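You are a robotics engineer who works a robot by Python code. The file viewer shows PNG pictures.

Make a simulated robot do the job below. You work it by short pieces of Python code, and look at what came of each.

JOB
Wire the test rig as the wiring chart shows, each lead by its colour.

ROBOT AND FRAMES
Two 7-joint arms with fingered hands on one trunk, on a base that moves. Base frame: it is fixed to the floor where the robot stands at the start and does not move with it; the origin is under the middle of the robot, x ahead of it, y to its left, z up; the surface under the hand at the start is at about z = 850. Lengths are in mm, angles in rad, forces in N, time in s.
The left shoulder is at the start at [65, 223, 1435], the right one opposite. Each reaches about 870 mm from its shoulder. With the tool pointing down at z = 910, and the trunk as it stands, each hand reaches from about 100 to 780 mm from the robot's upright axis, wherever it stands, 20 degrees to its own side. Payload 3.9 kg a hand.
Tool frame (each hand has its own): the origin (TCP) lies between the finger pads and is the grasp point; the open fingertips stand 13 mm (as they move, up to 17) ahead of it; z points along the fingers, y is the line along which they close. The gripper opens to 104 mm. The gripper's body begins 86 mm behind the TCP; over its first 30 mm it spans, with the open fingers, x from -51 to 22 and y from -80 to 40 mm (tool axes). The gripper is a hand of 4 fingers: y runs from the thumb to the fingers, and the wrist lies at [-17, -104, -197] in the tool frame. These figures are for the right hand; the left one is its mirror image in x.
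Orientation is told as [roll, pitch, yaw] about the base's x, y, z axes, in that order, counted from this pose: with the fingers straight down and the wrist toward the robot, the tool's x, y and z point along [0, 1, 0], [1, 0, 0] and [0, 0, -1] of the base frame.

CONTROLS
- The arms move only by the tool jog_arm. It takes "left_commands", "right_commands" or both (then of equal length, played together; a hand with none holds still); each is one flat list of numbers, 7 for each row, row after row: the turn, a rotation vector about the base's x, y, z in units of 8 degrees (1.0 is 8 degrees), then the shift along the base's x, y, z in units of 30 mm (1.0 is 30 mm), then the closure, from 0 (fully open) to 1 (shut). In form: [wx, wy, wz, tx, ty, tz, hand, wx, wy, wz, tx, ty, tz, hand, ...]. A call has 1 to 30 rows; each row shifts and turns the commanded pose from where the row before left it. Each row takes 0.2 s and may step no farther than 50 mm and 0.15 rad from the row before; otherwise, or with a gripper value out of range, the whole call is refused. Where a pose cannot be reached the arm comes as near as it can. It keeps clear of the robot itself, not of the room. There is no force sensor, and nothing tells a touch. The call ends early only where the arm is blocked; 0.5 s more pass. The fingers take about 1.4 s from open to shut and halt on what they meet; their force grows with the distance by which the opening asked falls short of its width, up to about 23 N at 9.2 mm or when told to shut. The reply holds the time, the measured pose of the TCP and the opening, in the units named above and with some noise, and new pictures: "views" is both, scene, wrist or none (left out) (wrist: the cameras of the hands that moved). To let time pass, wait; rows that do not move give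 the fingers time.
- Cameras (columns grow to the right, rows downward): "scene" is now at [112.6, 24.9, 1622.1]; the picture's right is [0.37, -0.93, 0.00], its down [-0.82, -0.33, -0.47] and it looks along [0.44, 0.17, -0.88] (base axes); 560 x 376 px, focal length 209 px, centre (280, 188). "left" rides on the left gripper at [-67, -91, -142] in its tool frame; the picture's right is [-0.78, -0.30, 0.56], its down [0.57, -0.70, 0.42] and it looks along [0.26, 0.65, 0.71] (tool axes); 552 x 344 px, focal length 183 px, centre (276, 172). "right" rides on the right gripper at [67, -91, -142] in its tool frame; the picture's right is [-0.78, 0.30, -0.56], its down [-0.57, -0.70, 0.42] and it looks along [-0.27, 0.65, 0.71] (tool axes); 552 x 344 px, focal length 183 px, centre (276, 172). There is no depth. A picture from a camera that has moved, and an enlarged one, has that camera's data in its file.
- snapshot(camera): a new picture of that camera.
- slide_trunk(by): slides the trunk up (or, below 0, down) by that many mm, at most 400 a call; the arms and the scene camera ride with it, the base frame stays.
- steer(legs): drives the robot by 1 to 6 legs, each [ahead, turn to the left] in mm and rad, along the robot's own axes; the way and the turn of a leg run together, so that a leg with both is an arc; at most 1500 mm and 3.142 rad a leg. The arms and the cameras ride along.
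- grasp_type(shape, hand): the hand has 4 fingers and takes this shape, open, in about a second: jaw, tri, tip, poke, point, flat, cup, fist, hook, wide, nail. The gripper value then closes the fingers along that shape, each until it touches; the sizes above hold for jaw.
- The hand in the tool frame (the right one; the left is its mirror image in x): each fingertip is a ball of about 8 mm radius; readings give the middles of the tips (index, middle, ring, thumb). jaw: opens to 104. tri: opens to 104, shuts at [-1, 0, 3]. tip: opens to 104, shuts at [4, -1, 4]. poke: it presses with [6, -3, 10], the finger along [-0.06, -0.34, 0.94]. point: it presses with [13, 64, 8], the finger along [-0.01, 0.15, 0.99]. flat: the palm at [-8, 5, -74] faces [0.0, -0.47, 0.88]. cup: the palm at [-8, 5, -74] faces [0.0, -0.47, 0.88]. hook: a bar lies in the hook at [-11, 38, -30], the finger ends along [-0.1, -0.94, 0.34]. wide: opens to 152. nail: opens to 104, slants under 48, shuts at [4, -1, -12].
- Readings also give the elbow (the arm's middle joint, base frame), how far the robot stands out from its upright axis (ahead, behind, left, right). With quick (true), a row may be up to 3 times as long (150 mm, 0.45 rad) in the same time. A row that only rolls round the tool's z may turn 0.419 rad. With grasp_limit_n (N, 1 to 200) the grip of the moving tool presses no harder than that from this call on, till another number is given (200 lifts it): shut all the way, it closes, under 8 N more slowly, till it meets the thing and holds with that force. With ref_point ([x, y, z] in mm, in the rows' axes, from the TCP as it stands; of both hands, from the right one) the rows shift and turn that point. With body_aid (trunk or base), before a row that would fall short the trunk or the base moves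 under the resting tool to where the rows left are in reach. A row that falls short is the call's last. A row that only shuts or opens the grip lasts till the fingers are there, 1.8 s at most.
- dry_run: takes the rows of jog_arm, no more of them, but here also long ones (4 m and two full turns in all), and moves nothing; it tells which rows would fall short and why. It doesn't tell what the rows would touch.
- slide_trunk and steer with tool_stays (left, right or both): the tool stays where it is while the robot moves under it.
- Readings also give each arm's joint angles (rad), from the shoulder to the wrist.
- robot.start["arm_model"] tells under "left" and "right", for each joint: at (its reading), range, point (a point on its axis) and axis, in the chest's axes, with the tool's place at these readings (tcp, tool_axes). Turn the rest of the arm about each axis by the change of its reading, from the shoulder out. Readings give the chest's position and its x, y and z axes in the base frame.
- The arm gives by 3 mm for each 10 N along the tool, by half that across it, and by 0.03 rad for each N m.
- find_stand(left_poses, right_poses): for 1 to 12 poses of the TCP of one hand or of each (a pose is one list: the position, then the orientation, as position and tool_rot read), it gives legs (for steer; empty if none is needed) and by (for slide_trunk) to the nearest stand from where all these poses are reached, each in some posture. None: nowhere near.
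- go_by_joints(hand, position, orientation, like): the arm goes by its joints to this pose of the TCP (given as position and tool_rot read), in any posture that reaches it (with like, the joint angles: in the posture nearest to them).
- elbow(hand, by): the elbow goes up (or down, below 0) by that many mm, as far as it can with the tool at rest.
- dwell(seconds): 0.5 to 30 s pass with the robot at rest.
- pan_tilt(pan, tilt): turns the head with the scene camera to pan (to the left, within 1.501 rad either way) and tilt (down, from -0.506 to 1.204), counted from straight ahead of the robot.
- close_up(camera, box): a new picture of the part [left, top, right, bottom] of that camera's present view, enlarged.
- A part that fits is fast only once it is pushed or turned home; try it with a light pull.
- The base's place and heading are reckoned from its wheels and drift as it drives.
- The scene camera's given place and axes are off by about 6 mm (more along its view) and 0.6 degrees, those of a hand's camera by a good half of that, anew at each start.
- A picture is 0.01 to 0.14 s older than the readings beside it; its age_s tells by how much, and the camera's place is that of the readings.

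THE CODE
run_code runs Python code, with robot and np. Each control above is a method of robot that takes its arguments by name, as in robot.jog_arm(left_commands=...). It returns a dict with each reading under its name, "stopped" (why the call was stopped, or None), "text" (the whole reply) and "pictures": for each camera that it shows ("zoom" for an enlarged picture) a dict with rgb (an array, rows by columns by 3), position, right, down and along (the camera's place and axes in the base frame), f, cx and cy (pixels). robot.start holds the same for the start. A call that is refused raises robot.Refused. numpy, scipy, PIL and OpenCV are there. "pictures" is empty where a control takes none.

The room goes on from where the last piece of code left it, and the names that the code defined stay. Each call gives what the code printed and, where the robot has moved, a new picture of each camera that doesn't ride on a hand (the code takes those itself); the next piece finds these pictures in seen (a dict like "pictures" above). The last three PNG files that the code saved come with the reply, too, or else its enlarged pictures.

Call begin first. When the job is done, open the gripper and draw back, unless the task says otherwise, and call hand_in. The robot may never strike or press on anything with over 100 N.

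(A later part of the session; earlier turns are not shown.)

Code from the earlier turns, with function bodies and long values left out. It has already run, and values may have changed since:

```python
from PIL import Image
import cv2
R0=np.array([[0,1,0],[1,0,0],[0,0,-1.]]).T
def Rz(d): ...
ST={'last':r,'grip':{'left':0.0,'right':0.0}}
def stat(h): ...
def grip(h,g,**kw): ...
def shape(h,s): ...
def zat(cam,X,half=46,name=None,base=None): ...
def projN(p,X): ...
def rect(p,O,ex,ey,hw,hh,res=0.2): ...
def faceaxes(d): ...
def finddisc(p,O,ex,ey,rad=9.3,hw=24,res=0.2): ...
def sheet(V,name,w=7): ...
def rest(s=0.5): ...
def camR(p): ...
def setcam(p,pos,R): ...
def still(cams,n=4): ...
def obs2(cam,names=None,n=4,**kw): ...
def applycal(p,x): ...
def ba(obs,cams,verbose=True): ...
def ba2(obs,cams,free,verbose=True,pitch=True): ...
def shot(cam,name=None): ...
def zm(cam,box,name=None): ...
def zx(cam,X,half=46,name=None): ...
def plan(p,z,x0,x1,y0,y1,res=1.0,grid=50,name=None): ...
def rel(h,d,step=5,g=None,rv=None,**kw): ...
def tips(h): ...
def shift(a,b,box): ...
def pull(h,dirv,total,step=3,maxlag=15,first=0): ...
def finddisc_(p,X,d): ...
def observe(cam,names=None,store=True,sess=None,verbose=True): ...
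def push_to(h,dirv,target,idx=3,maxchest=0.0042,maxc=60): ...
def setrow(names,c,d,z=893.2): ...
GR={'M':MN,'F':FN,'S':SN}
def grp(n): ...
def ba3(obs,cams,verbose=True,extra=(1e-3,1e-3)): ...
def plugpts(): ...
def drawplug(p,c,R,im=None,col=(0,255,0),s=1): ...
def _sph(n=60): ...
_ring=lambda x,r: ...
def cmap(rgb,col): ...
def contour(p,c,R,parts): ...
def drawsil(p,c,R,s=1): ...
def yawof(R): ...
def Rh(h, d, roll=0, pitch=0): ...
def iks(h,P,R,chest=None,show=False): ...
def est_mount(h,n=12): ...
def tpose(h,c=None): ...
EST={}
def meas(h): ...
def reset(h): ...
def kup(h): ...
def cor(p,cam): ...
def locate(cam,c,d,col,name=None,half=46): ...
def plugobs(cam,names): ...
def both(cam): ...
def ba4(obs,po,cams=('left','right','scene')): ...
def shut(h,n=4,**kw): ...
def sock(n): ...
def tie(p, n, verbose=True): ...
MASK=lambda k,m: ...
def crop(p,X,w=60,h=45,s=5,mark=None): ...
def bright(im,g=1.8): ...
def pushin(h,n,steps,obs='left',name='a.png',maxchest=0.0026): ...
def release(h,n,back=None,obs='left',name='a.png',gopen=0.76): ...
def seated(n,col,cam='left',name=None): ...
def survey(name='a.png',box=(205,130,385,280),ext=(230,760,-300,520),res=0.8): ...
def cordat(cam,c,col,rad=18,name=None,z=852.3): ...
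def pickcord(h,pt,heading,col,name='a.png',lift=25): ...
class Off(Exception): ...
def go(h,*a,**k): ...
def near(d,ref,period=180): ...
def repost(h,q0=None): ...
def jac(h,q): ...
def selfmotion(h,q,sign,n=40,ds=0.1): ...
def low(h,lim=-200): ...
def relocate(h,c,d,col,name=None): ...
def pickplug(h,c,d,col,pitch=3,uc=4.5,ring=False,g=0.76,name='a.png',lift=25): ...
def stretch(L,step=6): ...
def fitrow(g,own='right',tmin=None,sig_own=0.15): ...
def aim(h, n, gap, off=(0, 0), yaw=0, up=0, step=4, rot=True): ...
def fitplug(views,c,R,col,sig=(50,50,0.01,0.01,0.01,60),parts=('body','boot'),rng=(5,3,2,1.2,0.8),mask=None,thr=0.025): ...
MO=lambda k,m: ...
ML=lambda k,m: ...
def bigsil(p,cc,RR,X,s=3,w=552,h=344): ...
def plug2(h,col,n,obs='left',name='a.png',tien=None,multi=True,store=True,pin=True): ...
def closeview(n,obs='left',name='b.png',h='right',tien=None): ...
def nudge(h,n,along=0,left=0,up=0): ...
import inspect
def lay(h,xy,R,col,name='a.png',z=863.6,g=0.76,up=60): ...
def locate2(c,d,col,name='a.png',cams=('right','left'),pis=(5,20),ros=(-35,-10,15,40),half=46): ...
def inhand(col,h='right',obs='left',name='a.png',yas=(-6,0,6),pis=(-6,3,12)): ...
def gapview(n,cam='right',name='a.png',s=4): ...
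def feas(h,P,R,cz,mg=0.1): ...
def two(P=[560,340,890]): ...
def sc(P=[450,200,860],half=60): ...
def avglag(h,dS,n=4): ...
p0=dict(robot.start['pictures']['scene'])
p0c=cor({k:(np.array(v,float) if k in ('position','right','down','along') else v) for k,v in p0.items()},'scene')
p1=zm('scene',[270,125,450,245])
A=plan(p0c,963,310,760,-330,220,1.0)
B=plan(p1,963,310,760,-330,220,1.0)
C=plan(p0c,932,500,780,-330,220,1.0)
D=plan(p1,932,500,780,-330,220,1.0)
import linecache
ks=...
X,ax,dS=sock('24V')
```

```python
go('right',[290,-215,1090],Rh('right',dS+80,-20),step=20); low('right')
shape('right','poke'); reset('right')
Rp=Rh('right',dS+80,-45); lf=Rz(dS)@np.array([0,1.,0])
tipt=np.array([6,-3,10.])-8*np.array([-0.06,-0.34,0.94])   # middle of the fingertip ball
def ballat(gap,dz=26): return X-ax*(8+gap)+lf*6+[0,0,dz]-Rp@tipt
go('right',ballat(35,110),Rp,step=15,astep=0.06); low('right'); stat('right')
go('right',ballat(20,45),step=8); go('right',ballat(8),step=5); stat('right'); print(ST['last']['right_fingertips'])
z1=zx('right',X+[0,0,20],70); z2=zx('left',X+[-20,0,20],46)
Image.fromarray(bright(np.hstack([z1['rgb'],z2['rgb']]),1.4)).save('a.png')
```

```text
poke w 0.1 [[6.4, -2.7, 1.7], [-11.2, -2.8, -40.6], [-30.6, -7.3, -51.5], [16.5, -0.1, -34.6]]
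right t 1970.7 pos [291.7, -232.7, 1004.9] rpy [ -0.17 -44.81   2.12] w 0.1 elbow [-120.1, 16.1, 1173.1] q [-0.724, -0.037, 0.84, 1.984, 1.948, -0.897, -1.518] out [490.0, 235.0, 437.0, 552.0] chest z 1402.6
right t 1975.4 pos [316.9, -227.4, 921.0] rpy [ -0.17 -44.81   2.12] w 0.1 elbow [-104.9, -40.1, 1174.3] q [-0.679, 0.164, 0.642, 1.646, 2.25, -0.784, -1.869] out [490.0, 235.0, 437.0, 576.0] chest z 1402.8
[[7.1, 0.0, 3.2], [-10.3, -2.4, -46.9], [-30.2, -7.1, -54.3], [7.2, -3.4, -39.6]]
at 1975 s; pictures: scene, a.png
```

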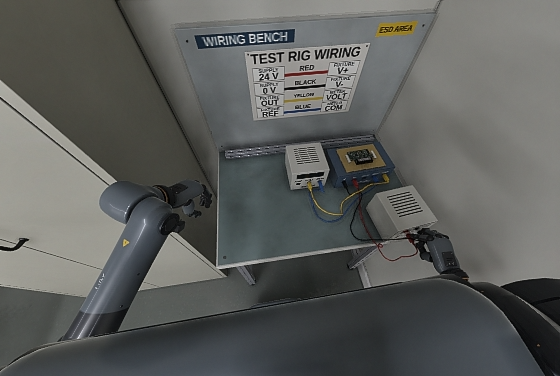

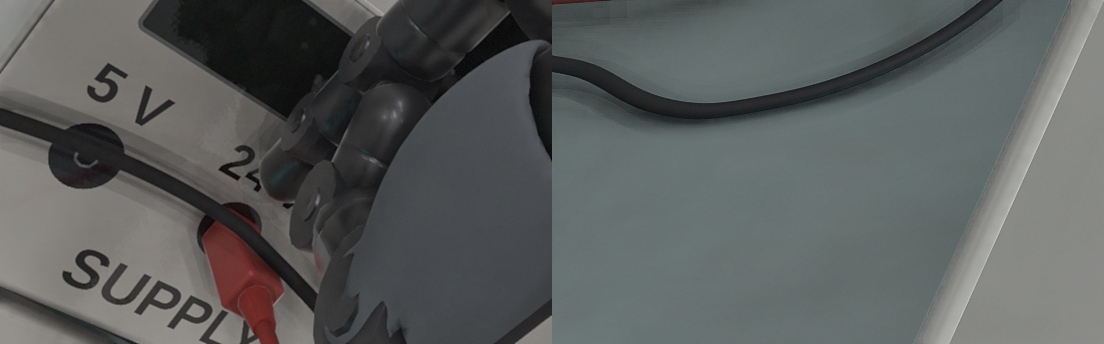

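```python
ims=[]; P0=EST['right'][0].copy()
for k,s in enumerate([6,4,4,4,4,4]):
    go('right',EST['right'][0]+ax*s,step=1.5,update=False); m=meas('right')[0]; ch=ST['last']['chest axes'][0][2]
    print('cmd %.0f'%((EST['right'][0]-P0)@ax),'actual',(Rz(dS).T@(m-P0)).round(1),'chest',ch,ST['last']['right_fingertips'][0])
    ims.append(cv2.resize(bright(np.asarray(zx('right',X+[0,0,5],80)['rgb']),1.4),(400,249)))
    if ch>0.005: break
sheet(ims,'a.png',3)
```

```text
cmd 6 actual [ 6.   0.2 -1. ] chest 0.0 [7.1, 0.0, 3.2]
cmd 10 actual [ 8.5 -0.2  0.6] chest 0.0004 [7.4, -1.8, 1.8]
cmd 14 actual [ 8.8 -0.6  0.6] chest 0.0018 [6.1, -1.9, 1.4]
cmd 18 actual [9.4 0.1 0.2] chest 0.0029 [8.0, -2.8, 1.8]
cmd 22 actual [ 9.4 -0.   0. ] chest 0.0036 [8.0, -2.8, 1.8]
cmd 26 actual [13.8 -2.1 -0.3] chest 0.0039 [6.1, -2.5, 2.3]
at 1984 s; pictures: scene, a.png
```

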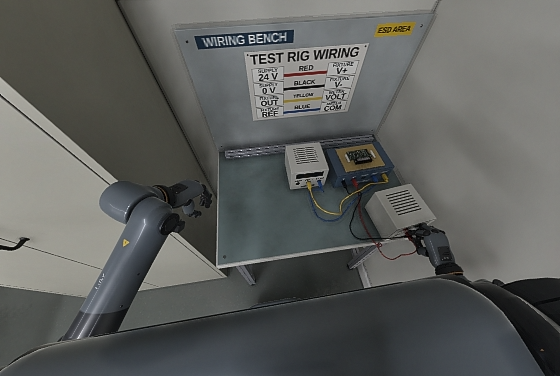

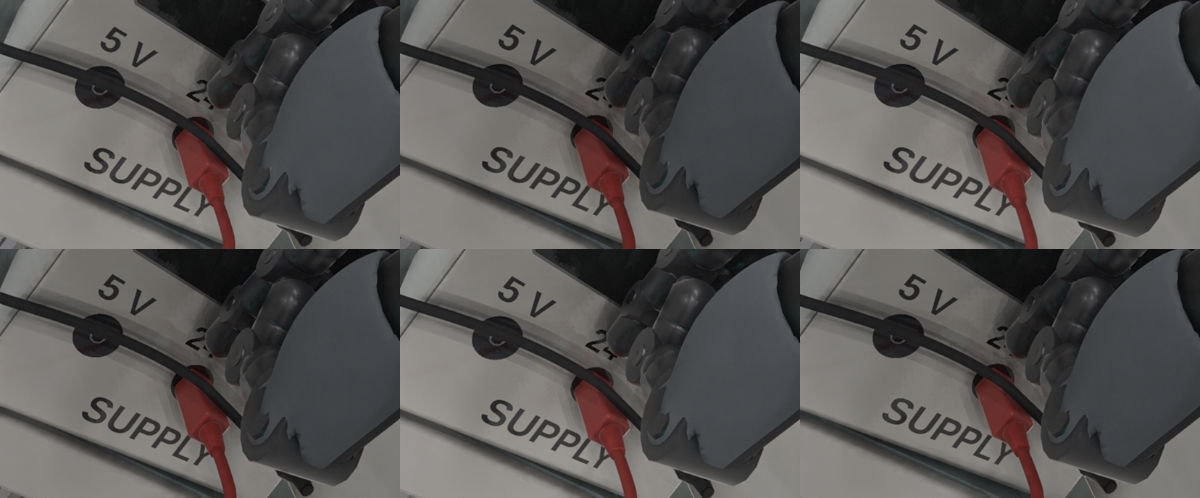

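```python
for s in (4,4):
    go('right',EST['right'][0]+ax*s,step=1.5,update=False); m=meas('right')[0]; ch=ST['last']['chest axes'][0][2]
    print('cmd %.0f'%((EST['right'][0]-P0)@ax),'actual',(Rz(dS).T@(m-P0)).round(1),'chest',ch,ST['last']['right_fingertips'][0])
    if ch>0.005: break
p2=zm('scene',[340,160,460,260])
B=plan(p1,963,300,560,-330,-60,0.6); E=plan(p2,963,300,560,-330,-60,0.6)
Image.fromarray(bright(np.hstack([B,E]),1.3)).save('a.png')
```

```text
cmd 30 actual [17.5 -2.1 -0.4] chest 0.0037 [5.9, -3.2, 2.8]
cmd 34 actual [21.7 -2.4  0.7] chest 0.004 [5.4, -3.2, 0.9]
at 1988 s; pictures: scene, a.png
```

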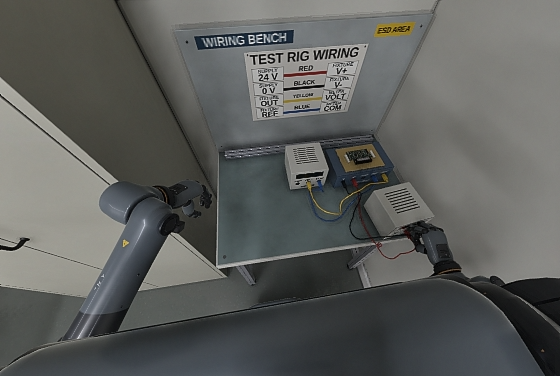

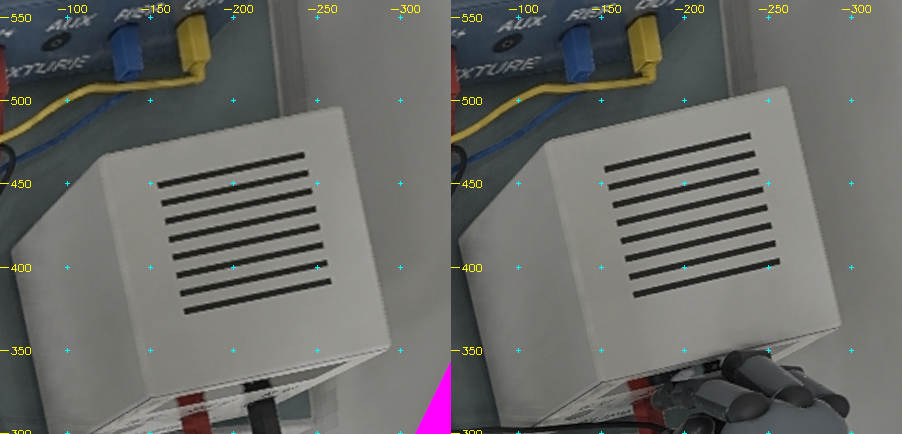

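```python
for s in (5,5):
    go('right',EST['right'][0]+ax*s,step=1.5,update=False); m=meas('right')[0]; ch=ST['last']['chest axes'][0][2]
    print('cmd %.0f'%((EST['right'][0]-P0)@ax),'actual',(Rz(dS).T@(m-P0)).round(1),'chest',ch)
    if ch>0.005: break
go('right',EST['right'][0]-ax*14,step=2,update=False)
go('right',EST['right'][0]-ax*14+[0,0,14],step=4,update=False)
go('right',EST['right'][0]-ax*15+[0,0,40],step=10); z1=zx('right',X+ax*20+[0,-20,0],80)
go('right',[300,-225,1070],Rh('right',dS+80,-15),step=15,astep=0.06); low('right')
shape('right','tri'); reset('right'); grip('right',0.79)
go('right',[340,-260,1120],Rz(-10)@R0,step=20); low('right')
p2=zm('scene',[270,125,450,245])
A=plan(p0c,963,310,760,-330,220,1.0); E=plan(p2,963,310,760,-330,220,1.0)
Image.fromarray(bright(np.hstack([A,E]),1.3)).save('a.png'); Image.fromarray(bright(np.asarray(z1['rgb']),1.4)).save('b.png')
```

```text
cmd 39 actual [25.3 -1.8  0.2] chest 0.0041
cmd 44 actual [31.2 -1.9  0.3] chest 0.004
right t 2002.5 pos [299.3, -224.6, 1068.5] rpy [  0.06 -15.41   2.12] w 0.1 elbow [-78.2, 8.7, 1148.9] q [-0.553, -0.037, 0.862, 2.384, 1.005, -1.265, -0.665] out [490.0, 235.0, 437.0, 557.0] chest z 1404.2
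tri w 92.6 [[12.4, 53.6, 4.5], [-11.1, 54.7, 4.0], [-30.2, -7.1, -54.3], [0.3, -57.3, 2.6]]
grip 0.79 w 18.3 [[7.5, 18.2, 4.0], [-11.2, 18.1, 4.2], [-30.2, -7.1, -54.3], [-0.1, -19.3, 3.9]]
at 2007 s; pictures: scene, a.png, b.png
```

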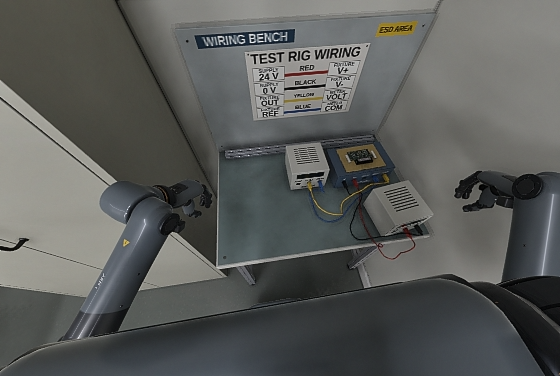

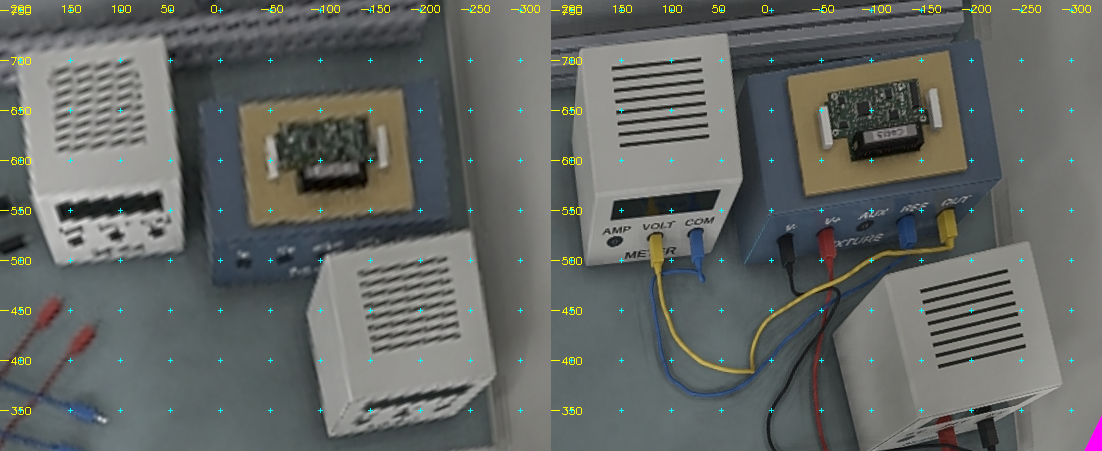

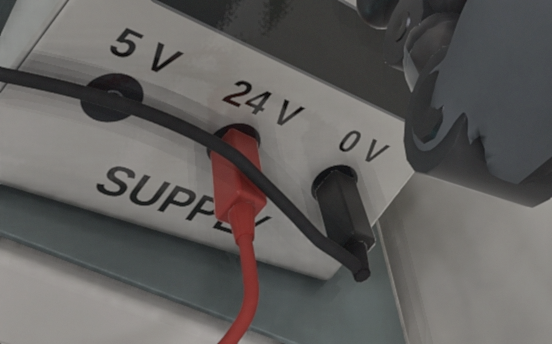

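```python
setrow(GR['S'],np.array([356.3,-219.5]),13.0,892)
ims=[]
for n in ('24V','0V'):
    Xn,axn,dn=sock(n); P=Xn-axn*67+[0,0,80]
    if n=='24V': go('right',[P[0],P[1],1040],Rh('right',dn+4),step=20); low('right')
    go('right',P,Rh('right',dn+4,0,0),step=12); im=gapview(n,name=None,s=3); cv2.putText(im,n,(5,20),0,0.7,(255,255,0),2); ims.append(im)
sheet(ims,'a.png',2)
go('right',[P[0],P[1],1050],step=20,wait=False)
go('right',[310,-215,1110],Rz(0)@R0,step=20); low('right'); grip('right',0.0)
go('left',[330,470,1090],Rz(-15)@R0,step=20); low('left'); grip('left',0.0)
robot.dwell(seconds=2); stat('left'); stat('right')
z=zm('scene',[275,130,450,270]); Image.fromarray(bright(np.asarray(z['rgb']),1.3)).resize((1120,752),Image.LANCZOS).save('b.png')
```

```text
view off face deg 1.686033539364355 dist 244.76840400210233
view off face deg 1.259578815373395 dist 245.0314070949183
right t 2021.6 pos [310.4, -215.8, 1110.1] rpy [-0.29  0.34 -0.17] w 19.8 elbow [-53.4, -55.3, 1151.5] q [-0.49, 0.201, 0.759, 2.443, 0.787, -1.539, -0.29] out [490.0, 235.0, 437.0, 545.0] chest z 1405.5
grip 0.0 w 94.7 [[11.5, 59.3, 2.6], [-11.1, 60.7, 4.2], [-30.2, -7.1, -54.3], [0.1, -59.9, 1.0]]
grip 0.0 w 94.3 [[-11.4, 58.9, 2.7], [10.7, 59.9, 3.8], [30.6, -6.5, -54.4], [0.9, -60.1, 1.0]]
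left t 2030.2 pos [333.9, 469.0, 1087.3] rpy [  0.     0.   -15.99] w 94.3 elbow [-54.1, 422.2, 1126.7] q [-0.374, -0.112, -0.26, 2.51, 0.033, -1.571, -0.333] out [468.0, 235.0, 289.0, 545.0] chest z 1404.3
right t 2030.2 pos [308.9, -214.8, 1108.7] rpy [-0.29  0.34 -0.17] w 94.7 elbow [-53.4, -54.0, 1149.5] q [-0.49, 0.201, 0.759, 2.445, 0.789, -1.541, -0.29] out [468.0, 235.0, 289.0, 545.0] chest z 1404.3
at 2032 s; pictures: scene, a.png, b.png
```

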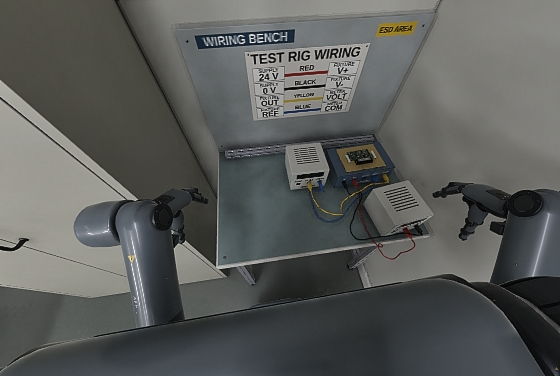

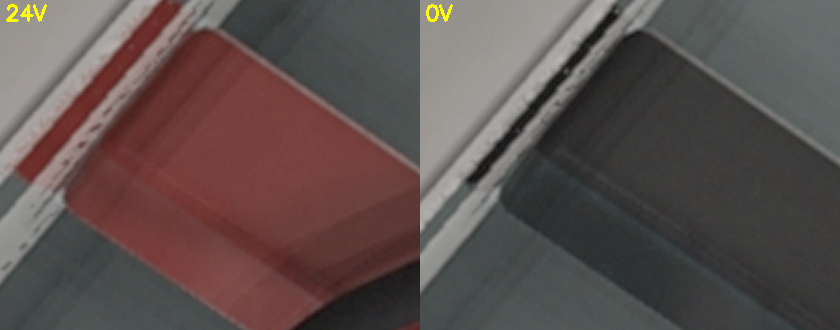

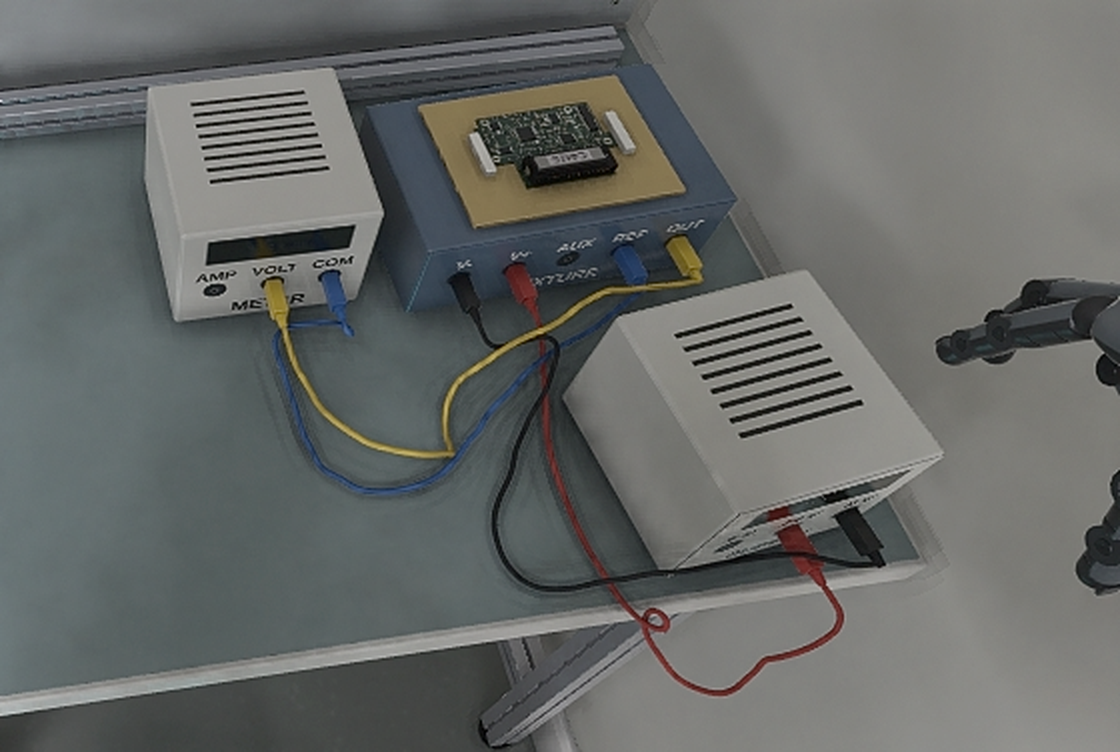

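Request:
hand_in()

```text
Handed in.
```

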